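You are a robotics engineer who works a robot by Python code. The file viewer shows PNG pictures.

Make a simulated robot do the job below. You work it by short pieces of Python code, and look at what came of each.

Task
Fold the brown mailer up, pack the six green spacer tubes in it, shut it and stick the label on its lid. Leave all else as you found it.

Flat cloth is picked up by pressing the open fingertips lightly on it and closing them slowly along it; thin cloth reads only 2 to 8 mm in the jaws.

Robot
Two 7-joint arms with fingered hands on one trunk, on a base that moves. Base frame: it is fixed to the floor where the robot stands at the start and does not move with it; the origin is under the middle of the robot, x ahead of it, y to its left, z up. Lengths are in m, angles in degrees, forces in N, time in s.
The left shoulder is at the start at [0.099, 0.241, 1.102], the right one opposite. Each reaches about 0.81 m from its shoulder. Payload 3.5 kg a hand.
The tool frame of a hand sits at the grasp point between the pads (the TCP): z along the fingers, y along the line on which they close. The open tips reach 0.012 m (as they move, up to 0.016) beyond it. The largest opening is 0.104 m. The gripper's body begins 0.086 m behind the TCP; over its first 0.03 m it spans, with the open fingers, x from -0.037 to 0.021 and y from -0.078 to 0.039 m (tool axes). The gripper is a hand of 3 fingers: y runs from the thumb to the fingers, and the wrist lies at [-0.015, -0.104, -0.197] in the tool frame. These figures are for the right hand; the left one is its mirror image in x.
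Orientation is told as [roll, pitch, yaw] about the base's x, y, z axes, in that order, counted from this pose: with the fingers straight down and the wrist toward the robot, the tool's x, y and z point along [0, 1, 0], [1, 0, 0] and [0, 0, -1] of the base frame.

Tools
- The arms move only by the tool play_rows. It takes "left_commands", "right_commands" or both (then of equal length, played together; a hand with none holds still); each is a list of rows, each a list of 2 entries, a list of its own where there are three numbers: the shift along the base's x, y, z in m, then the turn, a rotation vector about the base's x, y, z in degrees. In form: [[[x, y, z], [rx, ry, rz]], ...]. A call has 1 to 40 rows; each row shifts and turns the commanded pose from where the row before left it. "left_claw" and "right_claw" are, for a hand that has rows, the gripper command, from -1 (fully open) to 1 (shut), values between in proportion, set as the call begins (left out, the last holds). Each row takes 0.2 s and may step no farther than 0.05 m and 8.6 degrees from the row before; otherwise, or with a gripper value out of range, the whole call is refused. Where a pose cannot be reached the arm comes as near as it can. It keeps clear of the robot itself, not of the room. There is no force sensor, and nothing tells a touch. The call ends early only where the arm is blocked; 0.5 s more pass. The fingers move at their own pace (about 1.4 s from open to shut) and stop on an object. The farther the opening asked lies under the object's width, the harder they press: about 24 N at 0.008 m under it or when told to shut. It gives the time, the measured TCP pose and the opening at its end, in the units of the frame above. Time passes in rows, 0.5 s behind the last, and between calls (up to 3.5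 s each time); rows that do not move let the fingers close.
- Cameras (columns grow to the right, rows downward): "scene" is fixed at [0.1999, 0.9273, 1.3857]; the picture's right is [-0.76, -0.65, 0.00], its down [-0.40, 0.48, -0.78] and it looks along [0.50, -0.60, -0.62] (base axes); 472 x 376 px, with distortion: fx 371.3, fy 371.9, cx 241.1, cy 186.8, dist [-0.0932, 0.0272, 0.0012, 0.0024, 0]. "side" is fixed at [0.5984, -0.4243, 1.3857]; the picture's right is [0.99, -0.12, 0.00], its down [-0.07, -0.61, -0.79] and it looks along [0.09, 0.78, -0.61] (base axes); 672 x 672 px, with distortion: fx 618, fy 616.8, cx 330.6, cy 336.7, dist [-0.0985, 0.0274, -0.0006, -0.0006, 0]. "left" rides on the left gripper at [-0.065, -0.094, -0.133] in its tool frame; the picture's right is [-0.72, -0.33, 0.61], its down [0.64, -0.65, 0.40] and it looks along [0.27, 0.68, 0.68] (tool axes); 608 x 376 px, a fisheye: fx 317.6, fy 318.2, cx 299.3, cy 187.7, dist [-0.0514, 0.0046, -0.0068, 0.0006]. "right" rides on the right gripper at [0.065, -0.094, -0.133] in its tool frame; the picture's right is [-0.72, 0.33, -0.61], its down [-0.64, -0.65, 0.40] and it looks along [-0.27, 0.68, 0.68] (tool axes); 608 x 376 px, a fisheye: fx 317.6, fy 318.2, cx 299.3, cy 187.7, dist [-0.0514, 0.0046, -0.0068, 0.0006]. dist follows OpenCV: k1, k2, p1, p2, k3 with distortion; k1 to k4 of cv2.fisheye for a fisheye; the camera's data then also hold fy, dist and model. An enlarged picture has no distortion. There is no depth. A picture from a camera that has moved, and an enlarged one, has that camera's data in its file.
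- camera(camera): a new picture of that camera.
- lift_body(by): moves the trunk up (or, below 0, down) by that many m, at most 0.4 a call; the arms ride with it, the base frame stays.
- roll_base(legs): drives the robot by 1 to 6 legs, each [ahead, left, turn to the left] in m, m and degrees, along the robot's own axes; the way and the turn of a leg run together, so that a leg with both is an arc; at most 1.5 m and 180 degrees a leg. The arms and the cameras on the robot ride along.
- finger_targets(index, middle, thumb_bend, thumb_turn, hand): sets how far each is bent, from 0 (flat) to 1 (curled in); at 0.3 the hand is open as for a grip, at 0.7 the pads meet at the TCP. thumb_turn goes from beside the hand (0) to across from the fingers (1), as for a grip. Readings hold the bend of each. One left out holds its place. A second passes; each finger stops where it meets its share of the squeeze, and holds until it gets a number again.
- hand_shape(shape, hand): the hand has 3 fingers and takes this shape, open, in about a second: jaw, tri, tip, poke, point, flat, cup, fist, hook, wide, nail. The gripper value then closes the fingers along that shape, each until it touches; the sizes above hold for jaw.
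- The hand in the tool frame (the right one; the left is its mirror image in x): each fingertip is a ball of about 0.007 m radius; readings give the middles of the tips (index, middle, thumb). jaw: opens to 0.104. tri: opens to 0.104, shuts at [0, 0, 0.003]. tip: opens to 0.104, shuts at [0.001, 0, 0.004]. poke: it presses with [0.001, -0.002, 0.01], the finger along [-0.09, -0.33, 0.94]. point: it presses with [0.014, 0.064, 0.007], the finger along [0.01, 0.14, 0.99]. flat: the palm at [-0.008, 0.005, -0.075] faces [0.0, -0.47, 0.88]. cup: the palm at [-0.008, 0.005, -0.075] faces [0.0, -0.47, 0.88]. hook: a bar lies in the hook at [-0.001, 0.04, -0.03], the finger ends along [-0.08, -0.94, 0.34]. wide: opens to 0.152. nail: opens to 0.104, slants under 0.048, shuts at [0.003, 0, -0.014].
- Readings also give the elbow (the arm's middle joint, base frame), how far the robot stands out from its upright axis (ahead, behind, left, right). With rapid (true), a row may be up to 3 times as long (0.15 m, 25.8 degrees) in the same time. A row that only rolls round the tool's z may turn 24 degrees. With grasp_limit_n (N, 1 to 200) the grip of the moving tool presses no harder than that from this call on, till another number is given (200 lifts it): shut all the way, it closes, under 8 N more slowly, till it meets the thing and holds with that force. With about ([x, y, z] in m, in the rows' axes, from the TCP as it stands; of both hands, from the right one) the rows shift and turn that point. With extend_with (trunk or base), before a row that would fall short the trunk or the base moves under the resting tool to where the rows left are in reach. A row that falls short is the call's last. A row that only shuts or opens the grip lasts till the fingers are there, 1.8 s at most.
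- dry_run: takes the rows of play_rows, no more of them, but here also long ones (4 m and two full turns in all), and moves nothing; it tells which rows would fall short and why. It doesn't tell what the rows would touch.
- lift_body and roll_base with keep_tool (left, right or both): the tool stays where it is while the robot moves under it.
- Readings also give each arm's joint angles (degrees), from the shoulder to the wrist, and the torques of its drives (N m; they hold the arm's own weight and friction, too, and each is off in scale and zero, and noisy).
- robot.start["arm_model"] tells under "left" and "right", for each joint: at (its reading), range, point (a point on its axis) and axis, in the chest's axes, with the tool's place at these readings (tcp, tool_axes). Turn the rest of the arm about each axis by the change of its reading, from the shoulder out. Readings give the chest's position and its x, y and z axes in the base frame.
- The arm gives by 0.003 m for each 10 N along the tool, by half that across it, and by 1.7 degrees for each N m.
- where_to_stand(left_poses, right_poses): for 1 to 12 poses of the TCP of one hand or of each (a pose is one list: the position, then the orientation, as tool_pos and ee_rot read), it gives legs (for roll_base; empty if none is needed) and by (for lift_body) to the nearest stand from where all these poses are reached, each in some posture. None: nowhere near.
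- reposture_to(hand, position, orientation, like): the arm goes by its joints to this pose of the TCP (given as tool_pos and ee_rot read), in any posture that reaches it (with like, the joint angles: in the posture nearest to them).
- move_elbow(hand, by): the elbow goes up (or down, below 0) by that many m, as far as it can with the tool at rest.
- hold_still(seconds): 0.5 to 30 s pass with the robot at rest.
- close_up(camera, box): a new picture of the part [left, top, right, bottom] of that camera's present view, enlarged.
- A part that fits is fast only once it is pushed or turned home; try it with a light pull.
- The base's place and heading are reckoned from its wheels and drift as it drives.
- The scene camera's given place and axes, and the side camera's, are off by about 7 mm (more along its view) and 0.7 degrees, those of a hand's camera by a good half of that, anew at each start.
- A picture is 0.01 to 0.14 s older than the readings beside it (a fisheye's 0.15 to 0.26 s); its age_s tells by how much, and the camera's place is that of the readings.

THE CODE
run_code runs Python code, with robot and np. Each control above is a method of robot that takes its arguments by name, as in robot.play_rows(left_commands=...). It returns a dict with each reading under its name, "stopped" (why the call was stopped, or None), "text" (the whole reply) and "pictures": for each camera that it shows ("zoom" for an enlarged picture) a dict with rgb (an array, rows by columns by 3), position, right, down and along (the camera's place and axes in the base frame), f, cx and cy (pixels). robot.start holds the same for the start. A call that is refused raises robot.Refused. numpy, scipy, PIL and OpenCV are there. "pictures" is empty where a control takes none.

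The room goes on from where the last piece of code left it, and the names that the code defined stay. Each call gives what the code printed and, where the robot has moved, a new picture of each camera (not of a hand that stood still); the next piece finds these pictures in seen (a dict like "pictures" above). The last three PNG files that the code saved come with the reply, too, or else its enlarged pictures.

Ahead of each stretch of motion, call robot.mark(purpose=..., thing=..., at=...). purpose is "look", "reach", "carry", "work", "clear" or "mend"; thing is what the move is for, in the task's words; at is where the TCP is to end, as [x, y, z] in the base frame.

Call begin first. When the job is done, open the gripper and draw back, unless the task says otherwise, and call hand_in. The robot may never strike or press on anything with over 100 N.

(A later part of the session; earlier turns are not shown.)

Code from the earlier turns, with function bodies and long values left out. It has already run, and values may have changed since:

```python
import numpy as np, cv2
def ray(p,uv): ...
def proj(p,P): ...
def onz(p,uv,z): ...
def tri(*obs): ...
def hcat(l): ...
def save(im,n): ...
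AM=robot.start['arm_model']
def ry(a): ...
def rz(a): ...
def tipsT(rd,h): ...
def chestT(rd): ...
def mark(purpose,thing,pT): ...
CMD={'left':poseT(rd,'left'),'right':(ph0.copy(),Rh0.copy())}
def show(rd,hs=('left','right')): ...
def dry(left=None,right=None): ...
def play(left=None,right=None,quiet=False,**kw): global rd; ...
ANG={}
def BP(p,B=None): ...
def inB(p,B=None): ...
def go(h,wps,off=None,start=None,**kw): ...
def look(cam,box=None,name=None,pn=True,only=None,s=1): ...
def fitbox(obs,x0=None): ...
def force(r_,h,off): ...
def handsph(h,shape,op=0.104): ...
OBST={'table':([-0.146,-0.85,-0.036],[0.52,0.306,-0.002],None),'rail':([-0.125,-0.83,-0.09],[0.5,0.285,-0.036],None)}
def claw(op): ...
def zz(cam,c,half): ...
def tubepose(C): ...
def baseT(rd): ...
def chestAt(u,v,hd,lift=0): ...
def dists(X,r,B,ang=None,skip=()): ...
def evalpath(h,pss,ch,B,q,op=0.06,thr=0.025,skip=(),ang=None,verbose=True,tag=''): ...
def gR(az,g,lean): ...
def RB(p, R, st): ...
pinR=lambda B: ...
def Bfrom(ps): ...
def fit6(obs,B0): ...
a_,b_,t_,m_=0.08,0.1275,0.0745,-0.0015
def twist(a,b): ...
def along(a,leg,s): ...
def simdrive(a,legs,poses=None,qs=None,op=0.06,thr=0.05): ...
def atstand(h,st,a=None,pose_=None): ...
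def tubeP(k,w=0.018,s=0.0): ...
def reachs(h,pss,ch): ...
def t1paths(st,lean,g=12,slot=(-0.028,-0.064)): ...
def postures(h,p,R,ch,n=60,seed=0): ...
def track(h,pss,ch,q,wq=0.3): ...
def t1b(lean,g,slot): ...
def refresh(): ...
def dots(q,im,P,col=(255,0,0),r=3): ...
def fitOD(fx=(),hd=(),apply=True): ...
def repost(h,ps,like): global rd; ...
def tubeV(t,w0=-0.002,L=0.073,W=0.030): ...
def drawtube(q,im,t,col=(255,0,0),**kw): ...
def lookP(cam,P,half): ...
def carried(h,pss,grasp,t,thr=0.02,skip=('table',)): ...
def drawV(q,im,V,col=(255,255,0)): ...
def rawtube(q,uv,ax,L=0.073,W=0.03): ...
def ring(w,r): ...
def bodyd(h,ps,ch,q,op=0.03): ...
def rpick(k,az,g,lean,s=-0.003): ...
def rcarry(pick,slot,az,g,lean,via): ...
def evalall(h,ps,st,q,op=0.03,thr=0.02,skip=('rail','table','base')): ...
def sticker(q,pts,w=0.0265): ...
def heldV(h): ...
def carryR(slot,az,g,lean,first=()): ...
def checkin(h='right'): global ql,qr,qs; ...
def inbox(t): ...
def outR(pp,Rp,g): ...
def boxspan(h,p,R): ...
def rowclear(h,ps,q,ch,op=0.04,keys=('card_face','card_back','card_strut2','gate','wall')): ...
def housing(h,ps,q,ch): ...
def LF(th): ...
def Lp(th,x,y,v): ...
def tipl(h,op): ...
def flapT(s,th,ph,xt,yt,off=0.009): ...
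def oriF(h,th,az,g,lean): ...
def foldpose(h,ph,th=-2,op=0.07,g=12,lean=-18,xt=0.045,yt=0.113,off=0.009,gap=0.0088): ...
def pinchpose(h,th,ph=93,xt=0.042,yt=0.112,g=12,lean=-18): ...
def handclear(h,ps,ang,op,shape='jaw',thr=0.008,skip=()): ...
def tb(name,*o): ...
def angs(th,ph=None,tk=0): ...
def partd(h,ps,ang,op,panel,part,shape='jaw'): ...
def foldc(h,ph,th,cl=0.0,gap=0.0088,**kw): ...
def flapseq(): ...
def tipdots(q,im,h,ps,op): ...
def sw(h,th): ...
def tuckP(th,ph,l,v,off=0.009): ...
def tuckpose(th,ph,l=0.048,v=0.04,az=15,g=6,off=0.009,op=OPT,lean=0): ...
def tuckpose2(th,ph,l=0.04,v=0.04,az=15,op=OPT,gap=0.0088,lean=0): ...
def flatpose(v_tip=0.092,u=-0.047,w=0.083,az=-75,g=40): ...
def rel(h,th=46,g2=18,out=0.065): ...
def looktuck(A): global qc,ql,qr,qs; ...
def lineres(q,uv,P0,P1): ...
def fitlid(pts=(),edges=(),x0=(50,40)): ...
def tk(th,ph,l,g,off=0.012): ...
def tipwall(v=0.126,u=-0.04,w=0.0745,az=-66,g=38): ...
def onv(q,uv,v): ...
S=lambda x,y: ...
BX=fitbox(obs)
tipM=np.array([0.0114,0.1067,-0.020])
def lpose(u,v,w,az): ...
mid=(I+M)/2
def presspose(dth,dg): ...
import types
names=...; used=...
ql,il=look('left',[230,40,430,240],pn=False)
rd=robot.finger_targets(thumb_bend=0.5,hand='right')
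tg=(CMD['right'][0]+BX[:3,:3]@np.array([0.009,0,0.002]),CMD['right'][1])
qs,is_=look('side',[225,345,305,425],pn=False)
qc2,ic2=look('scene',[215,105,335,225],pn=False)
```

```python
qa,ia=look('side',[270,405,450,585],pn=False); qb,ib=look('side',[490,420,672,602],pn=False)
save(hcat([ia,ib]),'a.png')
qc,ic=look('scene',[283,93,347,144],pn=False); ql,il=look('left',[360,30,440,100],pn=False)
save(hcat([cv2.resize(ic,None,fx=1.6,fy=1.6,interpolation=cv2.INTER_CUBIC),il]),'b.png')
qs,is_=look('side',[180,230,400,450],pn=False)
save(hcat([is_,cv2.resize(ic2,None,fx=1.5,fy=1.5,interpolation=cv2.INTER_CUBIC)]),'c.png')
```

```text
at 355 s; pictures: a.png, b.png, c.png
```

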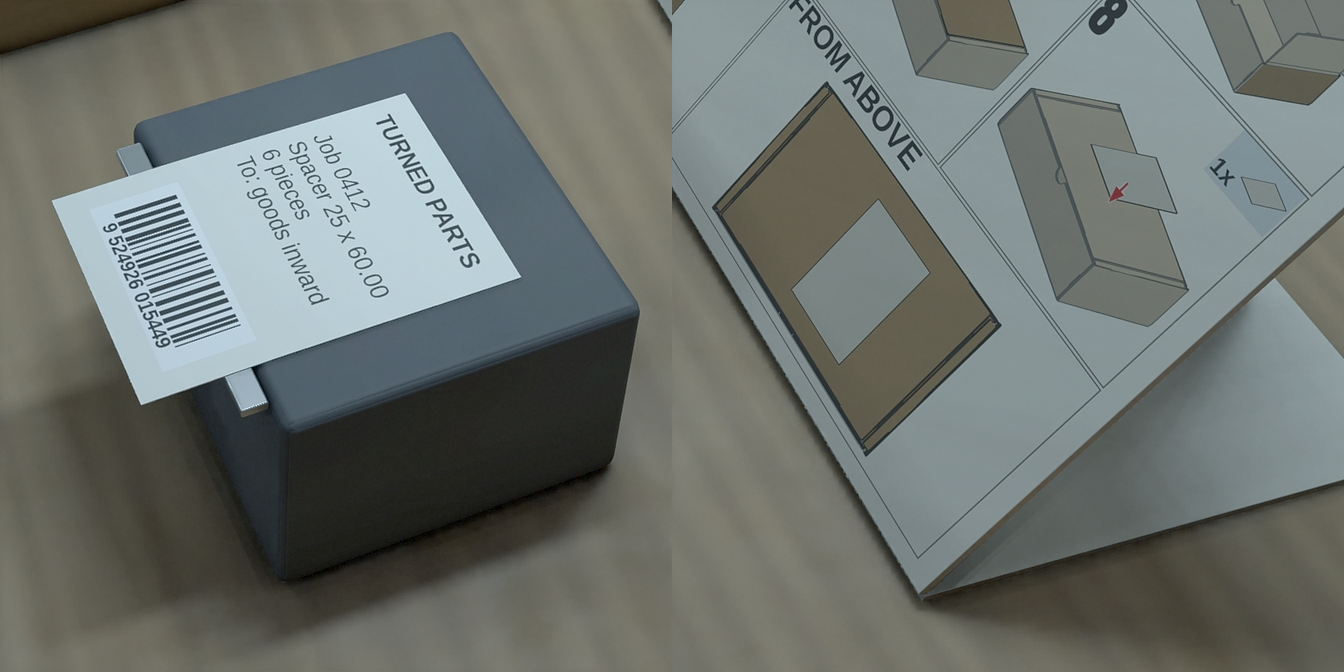

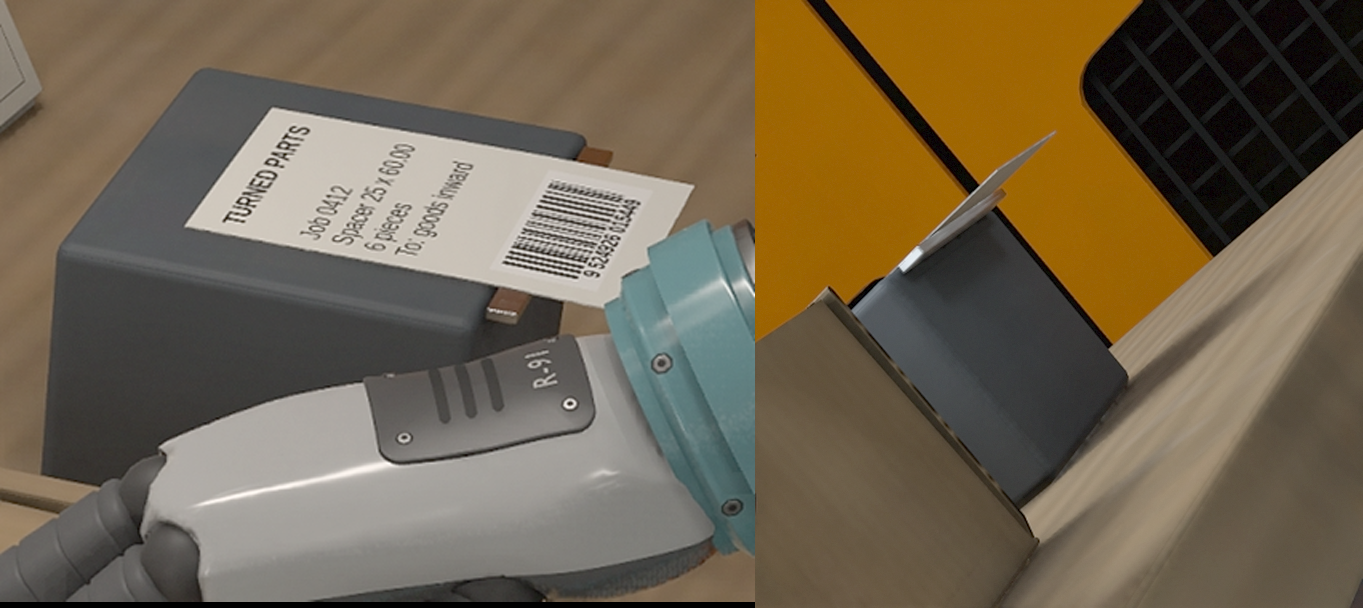

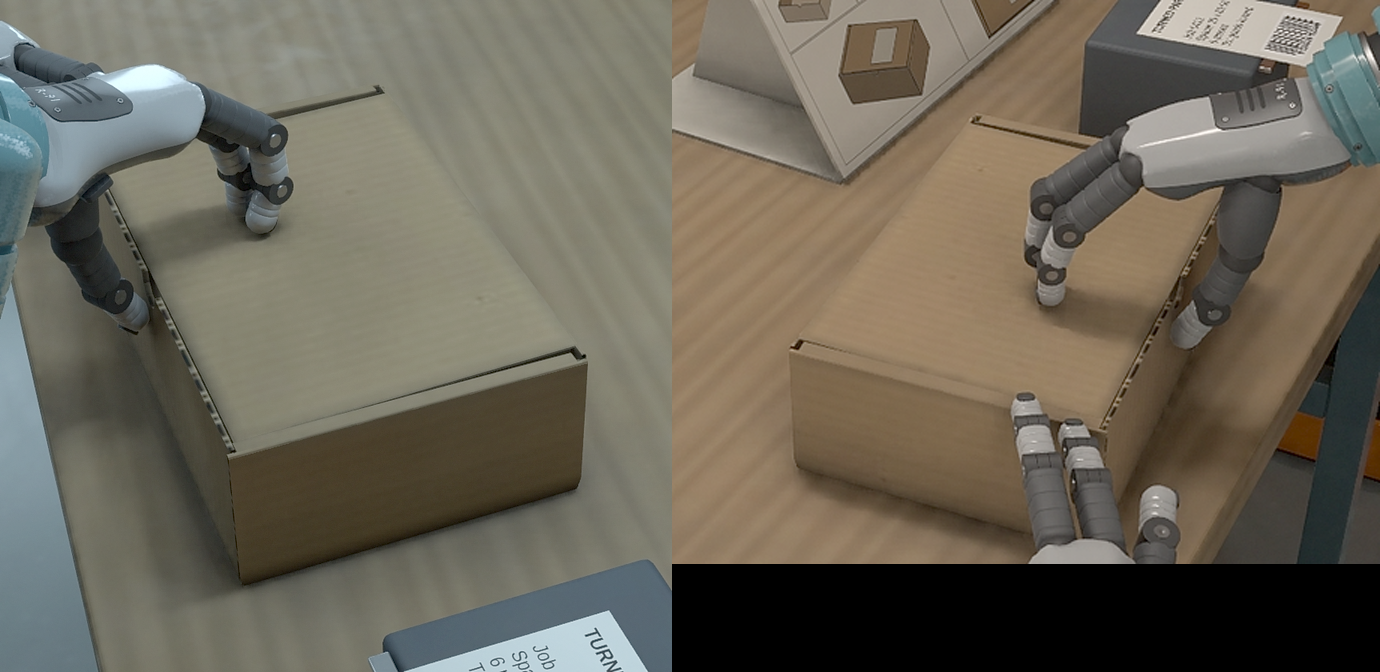

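```python
obs=[(qs,(243,584),(-a_,-b_,m_)),(qs,(229,457),(-a_,-b_,t_)),(qs,(587,362),(a_,-b_,t_)),(qs,(579,488),(a_,-b_,m_)),(qc2,S(791,349),(a_,b_,t_)),(qc2,S(796,465),(a_,b_,m_))]
BX=fitbox(obs)
```

```text
box [-0.0129 -0.1708  4.6186] rms mm 1.0
at 355 s; pictures: none, as the robot has not moved
```

```python
K=lambda x,y:(x/1.6,y/1.6)
pts={'tl':[(qa,(406,94)),(qc,K(185,227))],'tr':[(qa,(521,277)),(qc,K(273,107))],'br':[(qa,(142,404)),(qc,K(694,185)),(ql,(301,131))],'bl':[(qa,(52,199)),(ql,(163,247))],
 'barL_front':[(qa,(118,149)),(qc,K(517,312))],'barL_back':[(qa,(139,143)),(qc,K(488,307))],'barR_front':[(qa,(243,411)),(qc,K(613,150))],'barR_back':[(qa,(268,403)),(qc,K(586,146))]}
for k,o in pts.items(): print(k,*tri(*o))
print('br2',tri(*pts['br'][:2]))
for uv in[(406,94),(521,277),(142,404),(52,199)]: print(onz(qa,uv,0.072)[0].round(4))
chE=chestT(rd); print(chE, baseT(rd) if True else None)
print(AM['right']['range'])
print(OBST)
```

```text
tl [ 0.0327 -0.4296  0.0725] [0.0004, 0.0004]
tr [ 0.0377 -0.5054  0.0726] [0.0003, 0.0003]
br [-0.0765 -0.5129  0.072 ] [0.0003, 0.0003, 0.0006]
bl [-0.0696 -0.4235  0.0667] [0.0118, 0.0118]
barL_front [-0.0578 -0.4239  0.0725] [0.0002, 0.0002]
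barL_back [-0.0508 -0.4233  0.0724] [0.0001, 0.0001]
barR_front [-0.0512 -0.5232  0.0718] [0.0002, 0.0002]
barR_back [-0.044  -0.5227  0.0716] [0.0002, 0.0002]
br2 (array([-0.0762, -0.5128,  0.0719]), [0.0001, 0.0001])
[ 0.0333 -0.429   0.072 ]
[ 0.0383 -0.5049  0.072 ]
[-0.0762 -0.5128  0.072 ]
[-0.0813 -0.4362  0.072 ]
(array([-0.5051, -0.2168,  0.4567]), array([[ 0.9956, -0.0325,  0.0877],
       [ 0.0324,  0.9995,  0.003 ],
       [-0.0877, -0.0001,  0.9961]])) (np.float64(-0.5371809459353212), np.float64(-0.21683064615926959), 1.9660414335729581)
[[-66.0, 170.0], [-23.0, 147.0], [-147.0, 147.0], [2.0, 144.0], [-164.0, 164.0], [-115.0, 115.0], [-172.0, 172.0]]
{'table': ([-0.146, -0.815, -0.036], [0.53, 0.306, -0.002], None), 'rail': ([-0.125, -0.83, -0.09], [0.5, 0.285, -0.036], None), 'printer': ([-0.055, -0.533, 0.0], [0.068, -0.405, 0.073], None), 'label': ([-0.083, -0.515, 0.07], [0.04, -0.428, 0.075], None), 'wall': ([0.56, -1.5, -0.8], [0.7, 0.15, 1.5], None), 'gate': (array([-1.5, -1.3, -0.8]), array([ 0.6 , -1.09,  1.2 ]), None)}
at 355 s; pictures: none, as the robot has not moved
```

```python
LC=np.array([-0.0216,-0.4709,0.072]); LAZ=3.8; LE=LC+rz(LAZ)@[-0.0573,0,0]
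ANG.update(lid=91,B=90,F=90,tuck=90)
q0=rd['right_joint angles']; qL=rd['left_joint angles']
def pick(az,g=90,d=0.008): return LE+rz(LAZ)@[d,0,0],gR(az,g,0)
for az in(-20,-8,4,15,30):
    ps_=pick(az)
    path=go('right',[(np.array([-0.13,-0.3,0.12]),gR((az+26)/2,55,0)),(ps_[0]-rz(az)@[0.03,0,0],ps_[1]),ps_])
    q,w_,e=evalpath('right',path,chE,BX,q0,op=0.03,thr=0.03,verbose=False)
    q,w_,e=evalpath('right',[ps_],chE,BX,q,op=0.03,thr=0.04,tag=f'az{az}')
    print('   body',bodyd('right',ps_,chE,q)[2:4])
    # place: label tilted 13 deg, far edge on lid
    Rl=BX[:3,:3]@ry(13); far=BP([0.0585,0,0.075]); Rh=Rl@rz(-LAZ)@ps_[1]; ph=far+Rl@[-0.1146+0.008,0,0]
    path=go('right',[(ph,Rh)],start=ps_)
    q,w_,e=evalpath('right',path,chE,BX,q,op=0.0,thr=0.03,verbose=False)
    q,w_,e=evalpath('right',[(ph,Rh)],chE,BX,q,op=0.0,thr=0.04,tag='   place')
    print('   body',bodyd('right',(ph,Rh),chE,q)[2:4])
Ssph,Nn=handsph('right','jaw',0.0)
for s_,n_ in zip(Ssph,Nn):
    if s_[2]>-0.09: print(n_,s_.round(4))
```

```text
az-20 q [28.0, 25.0, -87.0, 59.0, -85.0, -111.0, 136.0] e 0.0 wr [-0.261 -0.421 -0.032] el [-0.36 -0.55  0.19] reach 0.534 {'table': (15, 'cam', 0), 'rail': (36, 'cam', 0), 'printer': (6, 'thumb', 0), 'label': (9, 'thumb', 0)}
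   body (np.float64(0.11054358367759651), 'fore')
   place q [31.0, -18.0, -83.0, 34.0, -86.0, -99.0, 115.0] e 0.0 wr [-0.268 -0.125  0.039] el [-0.36 -0.33  0.21] reach 0.571 {'F': (5, 'thumb', 0), 'lid': (8, 'thumb', 0), 'tuck': (8, 'thumb', 0), 'table': (30, 'cam', 0)}
   body (np.float64(-0.004120795631847182), 'fore')
az-8 q [33.0, 30.0, -99.0, 60.0, -83.0, -110.0, 145.0] e 0.0 wr [-0.268 -0.462 -0.032] el [-0.35 -0.58  0.21] reach 0.53 {'table': (24, 'thumb', 0), 'printer': (6, 'thumb', 0), 'label': (9, 'thumb', 0)}
   body (np.float64(0.13570668341907732), 'fore')
   place q [33.0, -6.0, -92.0, 53.0, -82.0, -95.0, 115.0] e 0.0 wr [-0.274 -0.166  0.041] el [-0.34 -0.39  0.19] reach 0.545 {'F': (6, 'thumb', 0), 'lid': (9, 'thumb', 0), 'tuck': (9, 'thumb', 0)}
   body (np.float64(0.021597094190535432), 'fore')
az4 q [38.0, 33.0, -110.0, 59.0, -83.0, -110.0, 155.0] e 0.0 wr [-0.267 -0.503 -0.032] el [-0.34 -0.59  0.22] reach 0.533 {'table': (24, 'thumb', 0), 'printer': (6, 'thumb', 0), 'label': (10, 'thumb', 0)}
   body (np.float64(0.1614713151685901), 'fore')
   place q [38.0, 2.0, -99.0, 63.0, -80.0, -92.0, 121.0] e 0.0 wr [-0.272 -0.208  0.042] el [-0.32 -0.44  0.2 ] reach 0.524 {'F': (7, 'thumb', 0), 'lid': (9, 'thumb', 0), 'tuck': (9, 'thumb', 0)}
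   body (np.float64(0.05334262241984644), 'fore')
az15 q [39.0, 34.0, -112.0, 55.0, -89.0, -108.0, 165.0] e 0.0 wr [-0.257 -0.54  -0.032] el [-0.34 -0.6   0.23] reach 0.541 {'table': (23, 'thumb', 0), 'printer': (6, 'thumb', 0), 'label': (10, 'thumb', 0)}
   body (np.float64(0.18248556949443492), 'fore')
   place q [40.0, 8.0, -101.0, 68.0, -83.0, -86.0, 130.0] e 0.0 wr [-0.262 -0.244  0.04 ] el [-0.31 -0.47  0.2 ] reach 0.513 {'F': (7, 'thumb', 0), 'lid': (9, 'thumb', 0), 'tuck': (9, 'thumb', 0)}
   body (np.float64(0.07101772695287024), 'fore')
az30 q [40.0, 34.0, -115.0, 44.0, -96.0, -108.0, 171.0] e 0.0388 wr [-0.235 -0.586 -0.032] el [-0.33 -0.6   0.23] reach 0.559 {'table': (12, 'wrist', 0), 'printer': (6, 'thumb', 0), 'label': (9, 'thumb', 0)}
   body (np.float64(0.1852143902935772), 'fore')
   place q [41.0, 14.0, -101.0, 69.0, -93.0, -76.0, 145.0] e 0.0 wr [-0.239 -0.29   0.036] el [-0.3  -0.5   0.21] reach 0.51 {'F': (6, 'thumb', 0), 'lid': (9, 'thumb', 0), 'tuck': (9, 'thumb', 0), 'table': (37, 'wrist', 0)}
   body (np.float64(0.09436492879219657), 'fore')
middle [-0.011   0.007   0.004   0.0075]
middle [-0.011   0.0144 -0.0045  0.0085]
middle [-0.011   0.0218 -0.013   0.0095]
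middle [-0.011   0.0272 -0.0197  0.0098]
middle [-0.011   0.0326 -0.0265  0.0102]
middle [-0.011   0.038  -0.0332  0.0105]
middle [-0.0112  0.036  -0.0449  0.0106]
middle [-0.0115  0.034  -0.0566  0.0107]
middle [-0.0118  0.032  -0.0683  0.0109]
middle [-0.012  0.03  -0.08   0.011]
index [0.006  0.006  0.004  0.0075]
index [ 0.007   0.0079 -0.0045  0.0085]
index [ 0.008   0.0098 -0.013   0.0095]
index [ 0.0087  0.0132 -0.0193  0.0098]
index [ 0.0093  0.0166 -0.0255  0.0102]
index [ 0.01    0.02   -0.0318  0.0105]
index [ 0.0105  0.0205 -0.0438  0.0106]
index [ 0.011   0.021  -0.0559  0.0107]
index [ 0.0115  0.0215 -0.068   0.0109]
index [ 0.012  0.022 -0.08   0.011]
thumb [ 0.     -0.007   0.002   0.0075]
thumb [ 0.001  -0.0082 -0.0085  0.009 ]
thumb [ 0.002  -0.0094 -0.019   0.0105]
thumb [ 0.0023 -0.0125 -0.0287  0.011 ]
thumb [ 0.0027 -0.0155 -0.0383  0.0115]
thumb [ 0.003  -0.0186 -0.048   0.012 ]
thumb [ 0.002  -0.0241 -0.062   0.015 ]
thumb [ 0.001  -0.0295 -0.076   0.016 ]
palm [-0.02   0.018 -0.088  0.016]
at 355 s; pictures: none, as the robot has not moved
```

```python
GL=88
pk=pick(LAZ,GL); pre=(pk[0]-rz(LAZ)@[0.032,0,0],pk[1])
pc,Rc=CMD['right']
psA=go('right',[(pc+[-0.012,-0.004,0.016],gR(26,23,0)),(pc+[-0.036,-0.04,0.044],gR(22,33,0))],n=3)
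psB=go('right',[(np.array([-0.118,-0.33,0.108]),gR(12,60,0)),pre],start=psA[-1])
print(len(psA),len(psB))
q,w_,e=evalpath('right',psA,chE,BX,q0,op=0.066,thr=0.02,tag='A')
qq=q
for i,s in enumerate(psB+[pk]):
    qq,w_,e=evalpath('right',[s],chE,BX,qq,op=0.035,thr=0.03,tag=str(i)); 
d=dry(right=psA+psB+[pk])
Rl=BX[:3,:3]@ry(10); far=BP([0.0585,0,0.075]); Rh=Rl@rz(-LAZ)@pk[1]; ph=far+Rl@[-0.1146+0.008,0,0]
psC=go('right',[(pk[0]+[-0.01,0.0,0.03],pk[1]),(ph+[0,-0.03,0.025],Rh),(ph,Rh)],start=pk)
d=dry(right=psA+psB+[pk]+psC)
```

```text
3 9
A q [68.0, 22.0, -114.0, 117.0, -21.0, -80.0, 104.0] e 0.0 wr [-0.279 -0.281  0.22 ] el [-0.22 -0.54  0.31] reach 0.354 {'F': (13, 'thumb', 0), 'lid': (17, 'index', 0), 'tuck': (17, 'thumb', 0)}
0 q [66.0, 25.0, -116.0, 118.0, -28.0, -83.0, 105.0] e 0.0 wr [-0.291 -0.297  0.207] el [-0.23 -0.55  0.31] reach 0.349 {}
1 q [63.0, 29.0, -119.0, 119.0, -40.0, -87.0, 109.0] e 0.0 wr [-0.309 -0.325  0.182] el [-0.25 -0.57  0.3 ] reach 0.346 {}
2 q [59.0, 33.0, -121.0, 117.0, -52.0, -90.0, 113.0] e 0.0 wr [-0.322 -0.352  0.156] el [-0.27 -0.59  0.29] reach 0.352 {}
3 q [56.0, 36.0, -123.0, 114.0, -62.0, -94.0, 117.0] e 0.0 wr [-0.331 -0.379  0.129] el [-0.28 -0.61  0.28] reach 0.365 {}
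4 q [53.0, 39.0, -123.0, 109.0, -70.0, -98.0, 122.0] e 0.0 wr [-0.334 -0.406  0.101] el [-0.3  -0.62  0.28] reach 0.385 {}
5 q [49.0, 40.0, -122.0, 101.0, -77.0, -102.0, 128.0] e 0.0 wr [-0.332 -0.433  0.068] el [-0.31 -0.63  0.27] reach 0.414 {}
6 q [45.0, 40.0, -120.0, 90.0, -81.0, -106.0, 136.0] e 0.0 wr [-0.324 -0.461  0.032] el [-0.32 -0.63  0.26] reach 0.45 {'label': (26, 'thumb', 0)}
7 q [41.0, 38.0, -117.0, 77.0, -83.0, -111.0, 145.0] e 0.0 wr [-0.311 -0.489 -0.005] el [-0.34 -0.62  0.24] reach 0.49 {'label': (21, 'thumb', 0)}
8 q [38.0, 36.0, -114.0, 68.0, -83.0, -114.0, 150.0] e 0.0 wr [-0.302 -0.505 -0.025] el [-0.34 -0.61  0.23] reach 0.514 {'label': (17, 'index', 0)}
9 q [39.0, 34.0, -112.0, 63.0, -82.0, -109.0, 154.0] e 0.0 wr [-0.27  -0.503 -0.025] el [-0.33 -0.6   0.23] reach 0.525 {'table': (28, 'thumb', 0), 'printer': (7, 'thumb', 0), 'label': (11, 'thumb', 0)}
DRY: every row is in reach
right fingertips at the last pose, as now bent (base frame): [[0.621, -0.004, 0.911], [0.626, -0.021, 0.91], [0.62, -0.011, 0.836]]
DRY: every row is in reach
right fingertips at the last pose, as now bent (base frame): [[0.578, 0.293, 0.931], [0.582, 0.277, 0.93], [0.565, 0.283, 0.858]]
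at 355 s; pictures: scene, side
```

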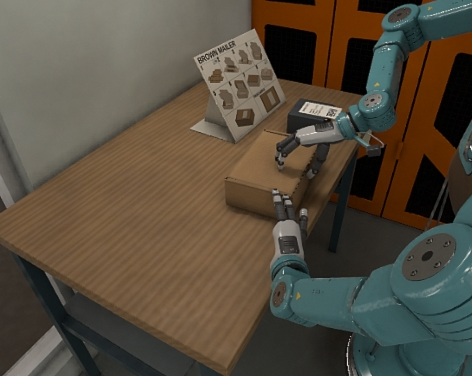

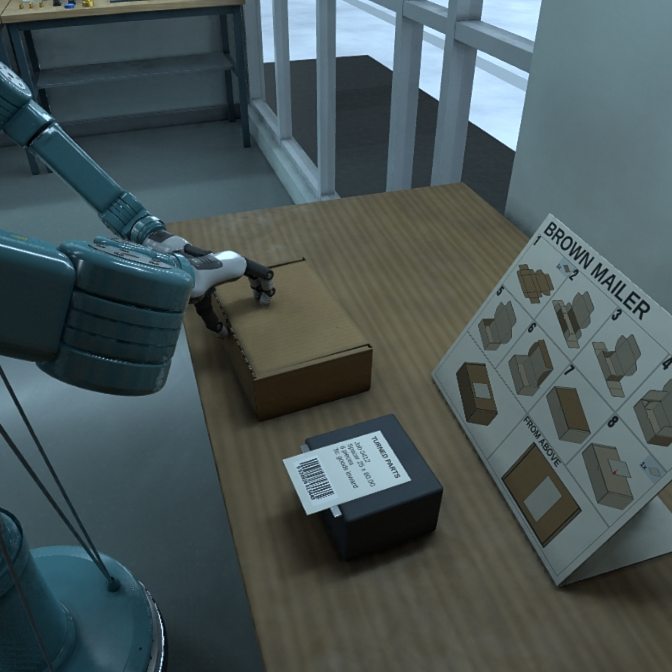

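```python
mark('clear','mailer',psA[-1][0])
play(right=psA,right_claw=claw(0.070),quiet=True)
mark('reach','label',pre[0])
play(right=psB,right_claw=claw(0.030))
qa,ia=look('side',[230,400,410,580],pn=False); qc,ic=look('scene',[290,90,370,154],pn=False)
qr,ir=look('right',[180,60,420,300],pn=False)
save(hcat([ia,ir]),'a.png')
ql,il=look('left',[380,20,480,100],pn=False)
save(hcat([cv2.resize(ic,None,fx=1.6,fy=1.6,interpolation=cv2.INTER_CUBIC),il]),'b.png')
```

```text
right T [-0.1011 -0.4765  0.0745] err [ 1.6 -0.2  2.5] rot [-0.  -0.1  0.4] w 0.031 q [29, 38, -97, 68, -94, -106, 150]
   tips [[-0.0974, -0.4703, 0.0957], [-0.0956, -0.4874, 0.0968], [-0.099, -0.4768, 0.0512]] bend [0.59, 0.58, 0.58, 1.0] tq [5.32, 6.21, 2.2, 1.6, -0.27, -0.52, -0.05]
at 358 s; pictures: scene, right, left, side, a.png, b.png
```

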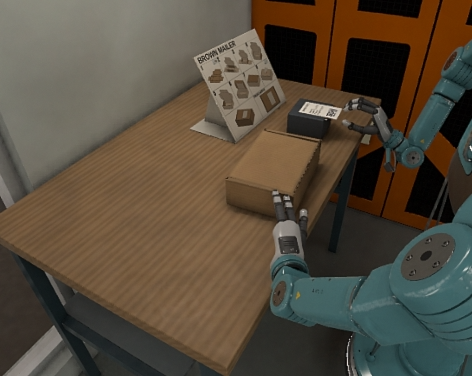

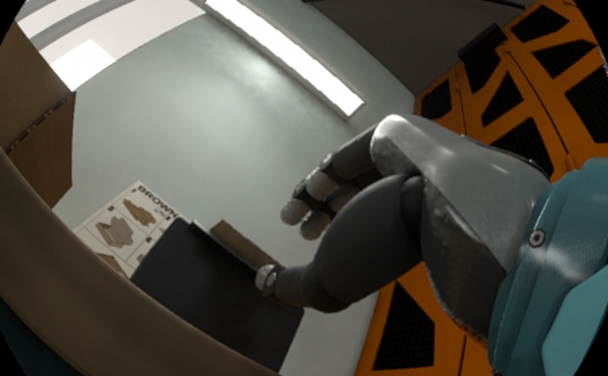

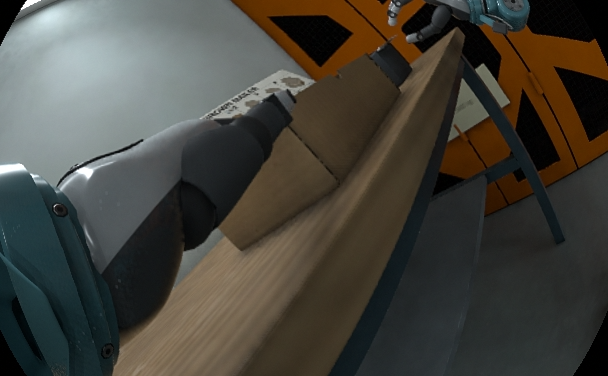

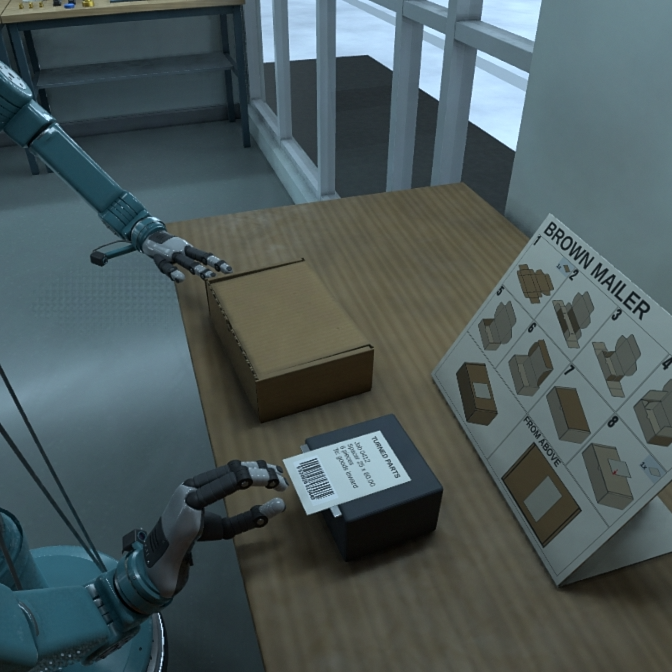

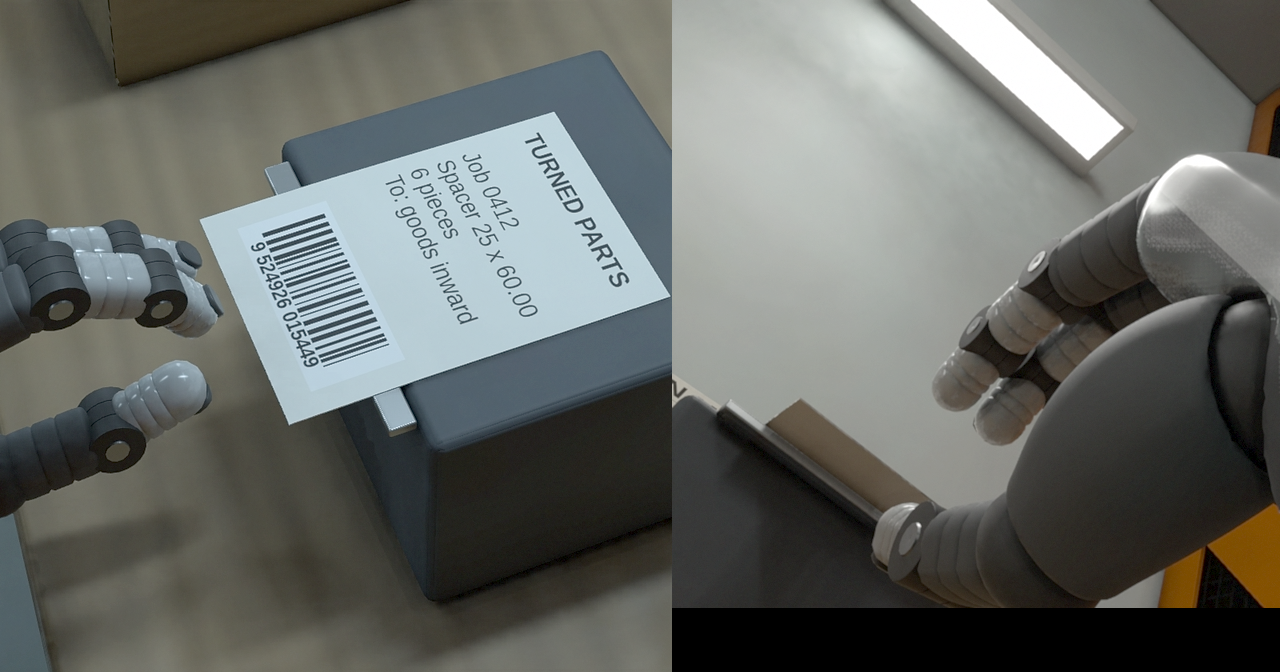

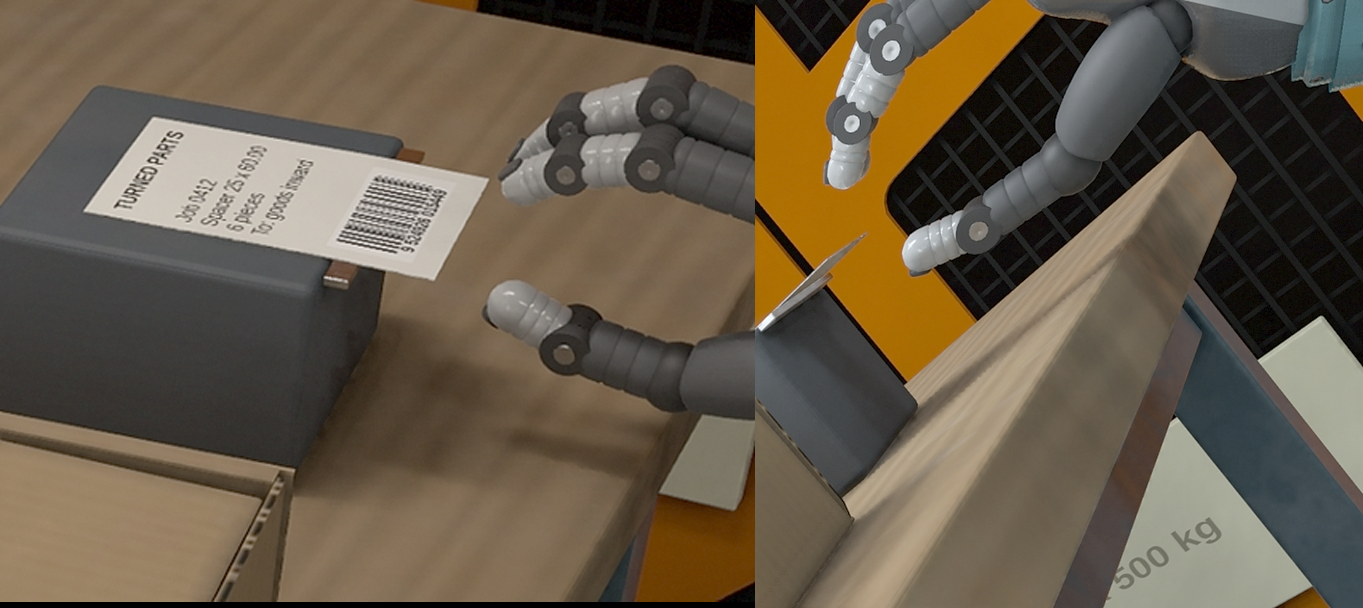

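```python
print('thumb',tri((qa,(182,385)),(qc,K(510,303))),tri((qa,(182,385)),(ql,(920-755,250))))
print('read',tipsT(rd,'right').round(4))
for q,n in((qa,'side'),(qc,'scene'),(ql,'left')): print(n,(proj(q,tipsT(rd,'right'))*(1.6 if n=='scene' else 1)).round(0).tolist())
print('bl',tri((qa,(200,219)),(qc,K(436,280))),tri((qa,(200,219)),(qr,(802-672,399))),'br',tri((qa,(289,424)),(qc,K(489,178))))
print(proj(qr,np.array([[-0.0813,-0.4364,0.072],[-0.0578,-0.4239,0.0725]])))
```

```text
thumb (array([-0.098 , -0.4753,  0.0495]), [0.0003, 0.0003]) (array([-0.0978, -0.4759,  0.0505]), [0.0, 0.0])
read [[-0.0974 -0.4703  0.0957]
 [-0.0956 -0.4874  0.0968]
 [-0.099  -0.4768  0.0512]]
side [[170.0, 266.0], [192.0, 310.0], [178.0, 387.0]]
scene [[526.0, 178.0], [537.0, 152.0], [515.0, 297.0]]
left [[89.0, 165.0], [95.0, 160.0], [167.0, 246.0]]
bl (array([-0.0819, -0.4369,  0.0722]), [0.0005, 0.0005]) (array([-0.0814, -0.4393,  0.0735]), [0.0011, 0.0011]) br (array([-0.0765, -0.5129,  0.072 ]), [0.0, 0.0])
[[116.6284 392.292 ]
 [ 49.2717 394.5088]]
at 358 s; pictures: none, as the robot has not moved
```

```python
pk=pick(LAZ,GL,0.0075); pk=(pk[0]+[0,0,-0.0003],pk[1])
mark('reach','label',pk[0])
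play(right=go('right',[pk],n=3),right_claw=claw(0.016),quiet=True)
t_in=tipsT(rd,'right'); print(t_in.round(4))
ok=abs((t_in[:2,2].mean()+t_in[2,2])/2-0.073)<0.003 and -0.072<t_in[2,0]<-0.0635
print(ok)
if ok:
    play(right=[pk],right_claw=1,grasp_limit_n=8)
qa,ia=look('side',[250,400,430,580],pn=False); qc,ic=look('scene',[290,90,370,154],pn=False)
qr,ir=look('right',[180,100,380,300],pn=False)
save(hcat([ia,ir]),'a.png')
ql,il=look('left',[365,15,435,75],pn=False)
save(hcat([cv2.resize(ic,None,fx=1.6,fy=1.6,interpolation=cv2.INTER_CUBIC),il]),'b.png')
```

```text
[[-0.0685 -0.469   0.085 ]
 [-0.0676 -0.4855  0.0868]
 [-0.0713 -0.4747  0.0605]]
True
right T [-0.0721 -0.4749  0.073 ] err [-0.8 -0.7  1.3] rot [-0.1  0.1 -0. ] w 0.0 q [31, 36, -96, 63, -93, -102, 153]
   tips [[-0.0688, -0.4681, 0.0786], [-0.0675, -0.4856, 0.0789], [-0.0693, -0.4746, 0.0663]] bend [0.7, 0.7, 0.7, 1.0] tq [5.63, 5.03, 2.35, 1.29, -0.17, -0.46, -0.05]
at 361 s; pictures: scene, right, side, a.png, b.png
```

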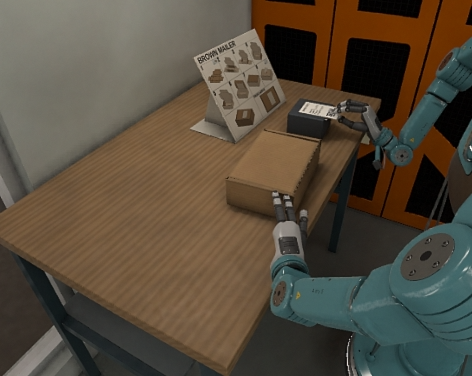

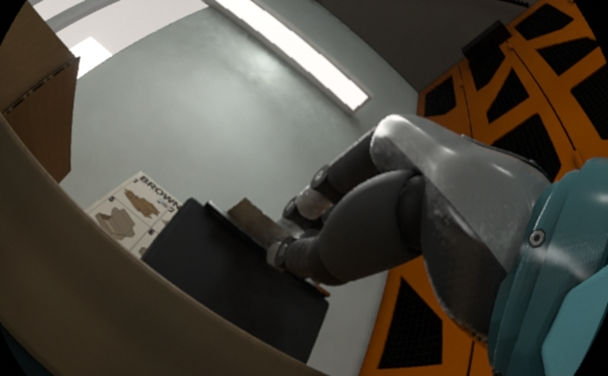

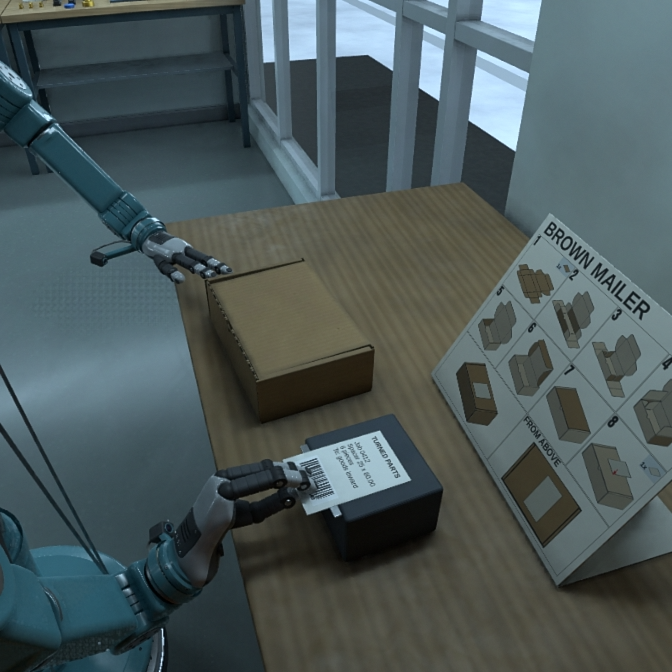

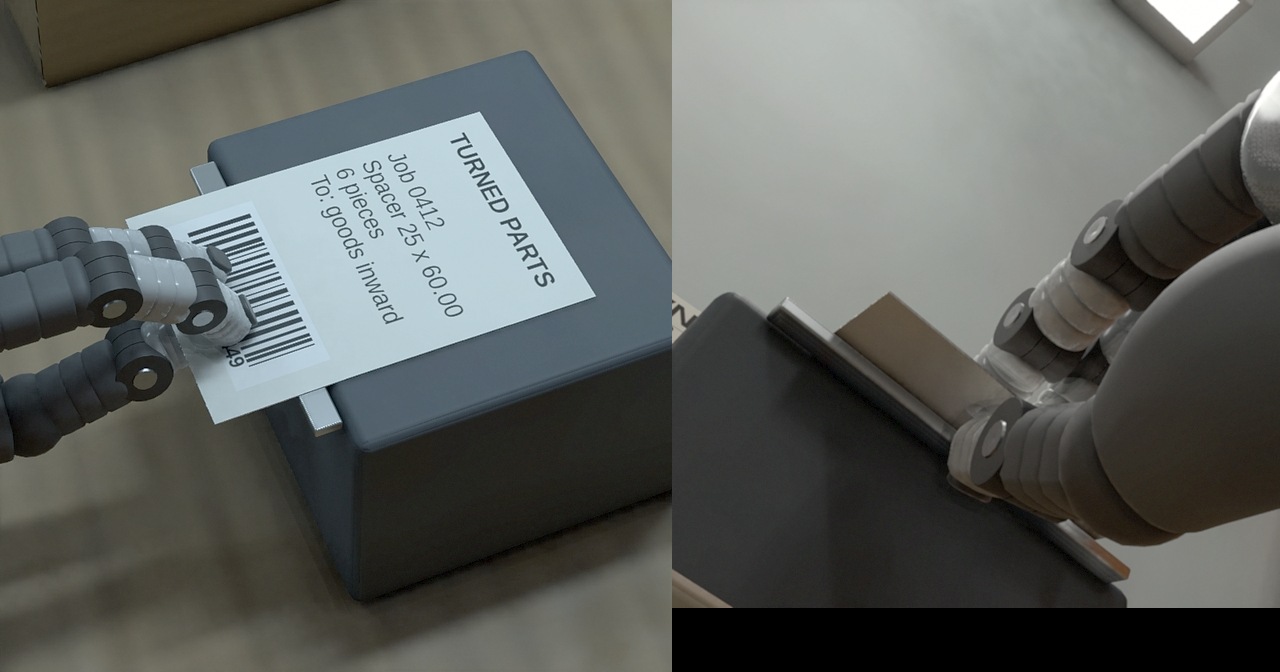

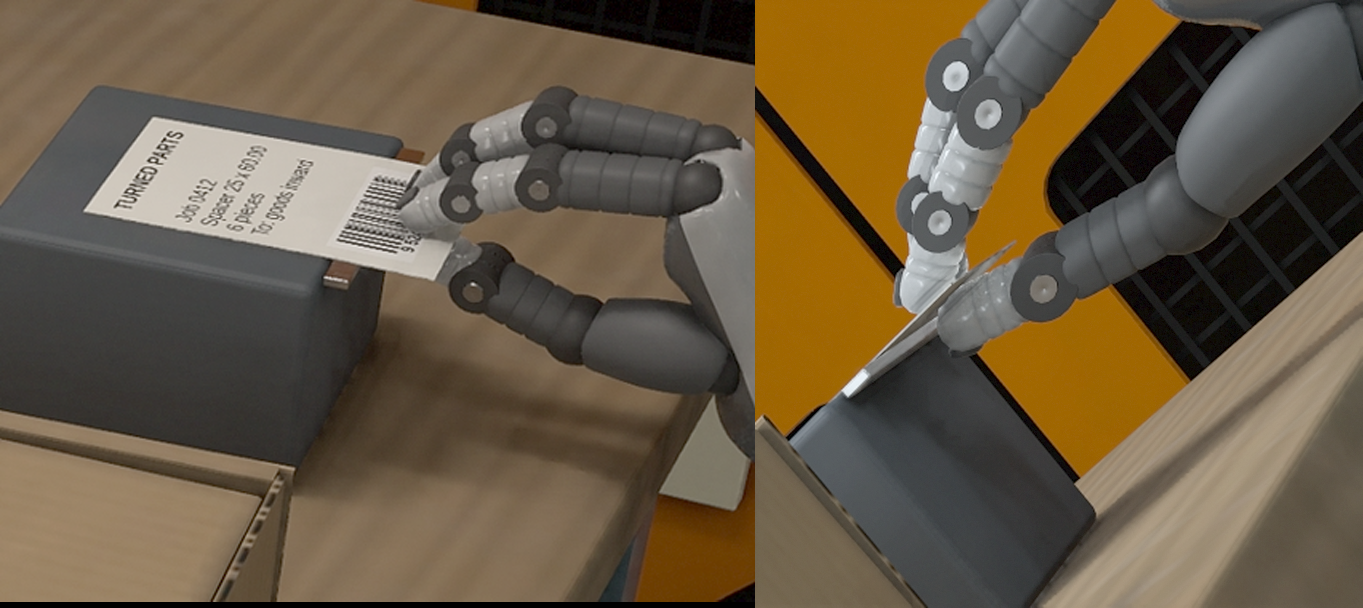

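```python
up=(pk[0]+[-0.010,0.003,0.034],pk[1])
mark('carry','label',up[0])
play(right=go('right',[up],n=4))
print(force(rd,'right',np.zeros(3))[0])
qa,ia=look('side',[250,380,430,560],pn=False); qc,ic=look('scene',[290,80,370,144],pn=False)
qr,ir=look('right',[160,100,380,320],pn=False)
save(hcat([ia,ir]),'a.png')
save(hcat([cv2.resize(ic,None,fx=1.6,fy=1.6,interpolation=cv2.INTER_CUBIC)]),'b.png')
```

```text
right T [-0.0789 -0.4717  0.1066] err [ 2.4 -0.5  0.9] rot [-0.1  0.1 -0.1] w 0.0 q [32, 42, -96, 77, -94, -101, 146]
   tips [[-0.0749, -0.4647, 0.1125], [-0.0739, -0.4824, 0.1105], [-0.0768, -0.4711, 0.1004]] bend [0.7, 0.71, 0.7, 1.0] tq [5.69, 5.22, 2.61, 1.56, -0.52, -0.64, -0.01]
[2.  0.  0.4]
at 362 s; pictures: scene, right, left, side, a.png, b.png
```

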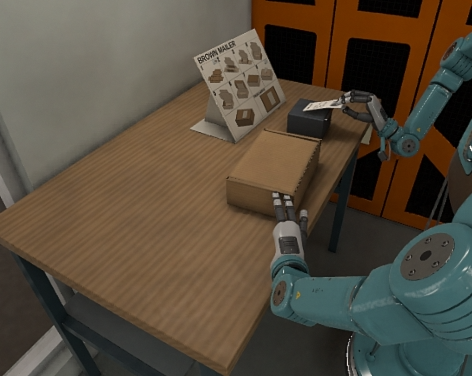

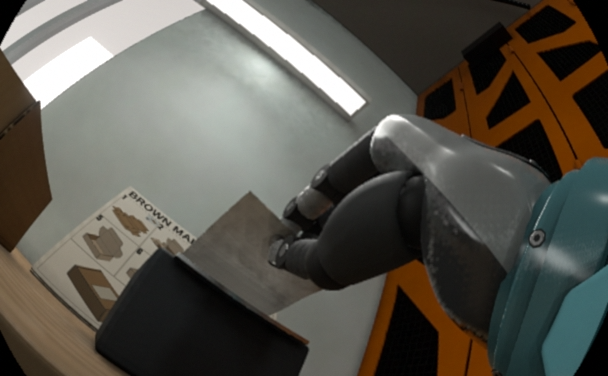

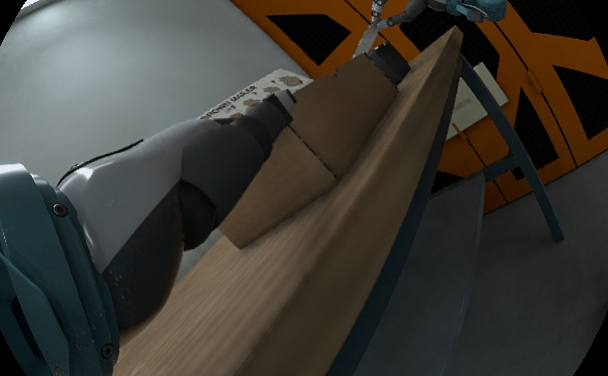

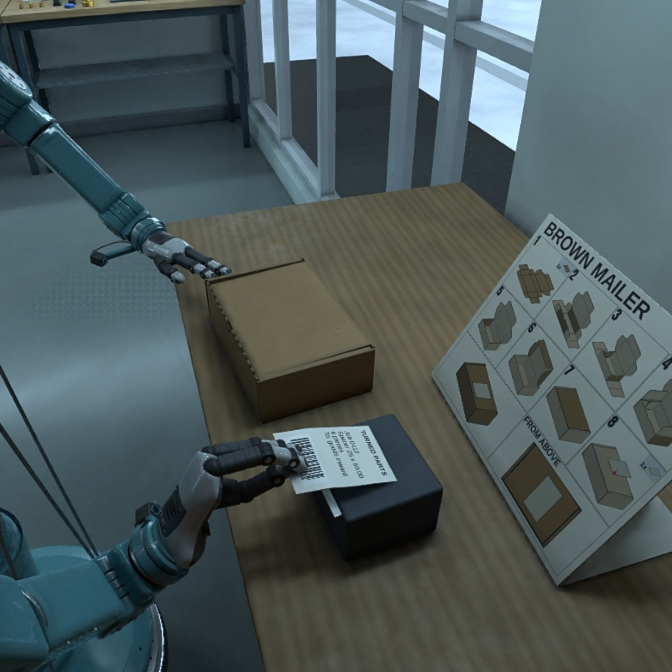

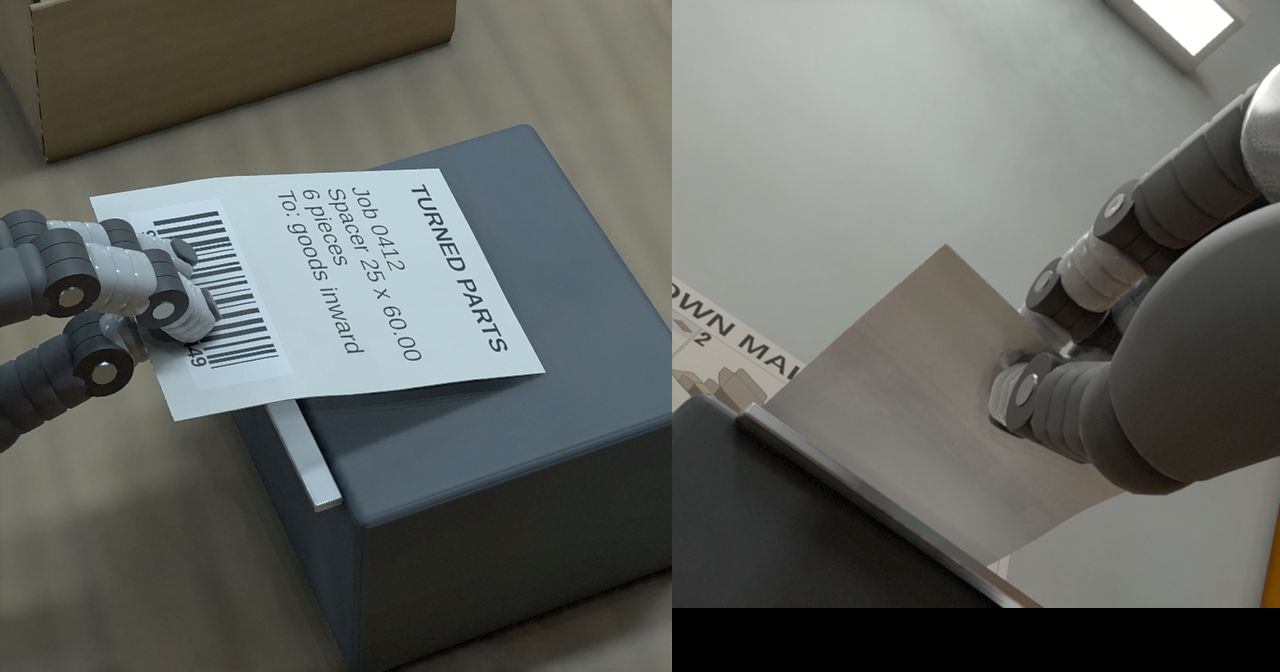

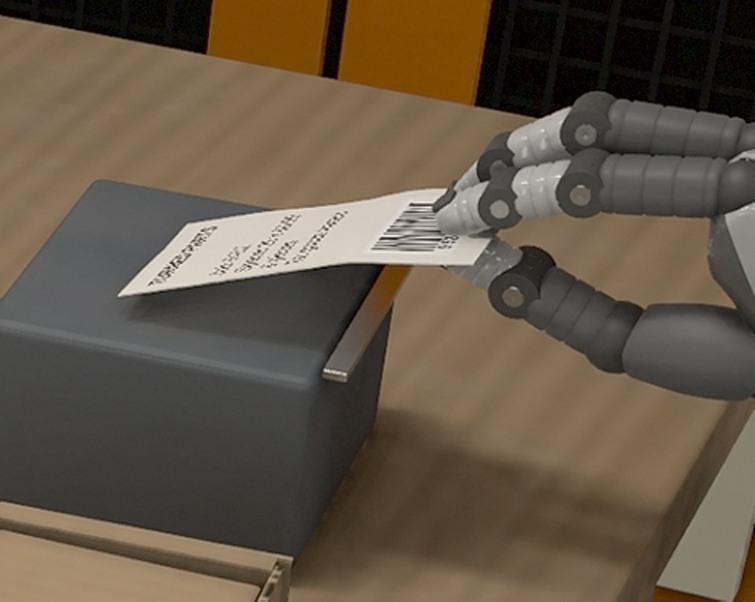

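```python
LP={'fl':tri((qa,(440,169)),(qc,K(118,296))),'fr':tri((qa,(545,373)),(qc,K(187,223))),'nl':tri((qa,(90,197)),(qc,K(475,265))),'nl2':tri((qa,(90,197)),(qr,(946-672,244))),'kl':tri((qa,(210,178)),(qc,K(360,264))),'kr':tri((qa,(297,399)),(qc,K(410,191)))}
for k,v in LP.items(): print(k,v[0].round(4),v[1])
# near right from length constraints
d=ray(qa,(174,420))[0]; o=qa['position']
for t in np.linspace(0.5,0.7,2001):
    X=o+t*d
    if abs(np.linalg.norm(X-LP['nl'][0])-0.0762)<0.00004: print('nr',X.round(4))
```

```text
fl [ 0.0203 -0.4258  0.0804] [0.0004, 0.0004]
fr [ 0.0238 -0.5014  0.0725] [0.0, 0.0]
nl [-0.0893 -0.4339  0.1122] [0.0005, 0.0005]
nl2 [-0.0889 -0.4339  0.1126] [0.0001, 0.0001]
kl [-0.0542 -0.4317  0.1059] [0.001, 0.001]
kr [-0.05   -0.5064  0.097 ] [0.0014, 0.0014]
nr [-0.0857 -0.5097  0.1054]
nr [-0.0857 -0.5097  0.1053]
nr [-0.0746 -0.4629  0.0433]
at 362 s; pictures: none, as the robot has not moved
```

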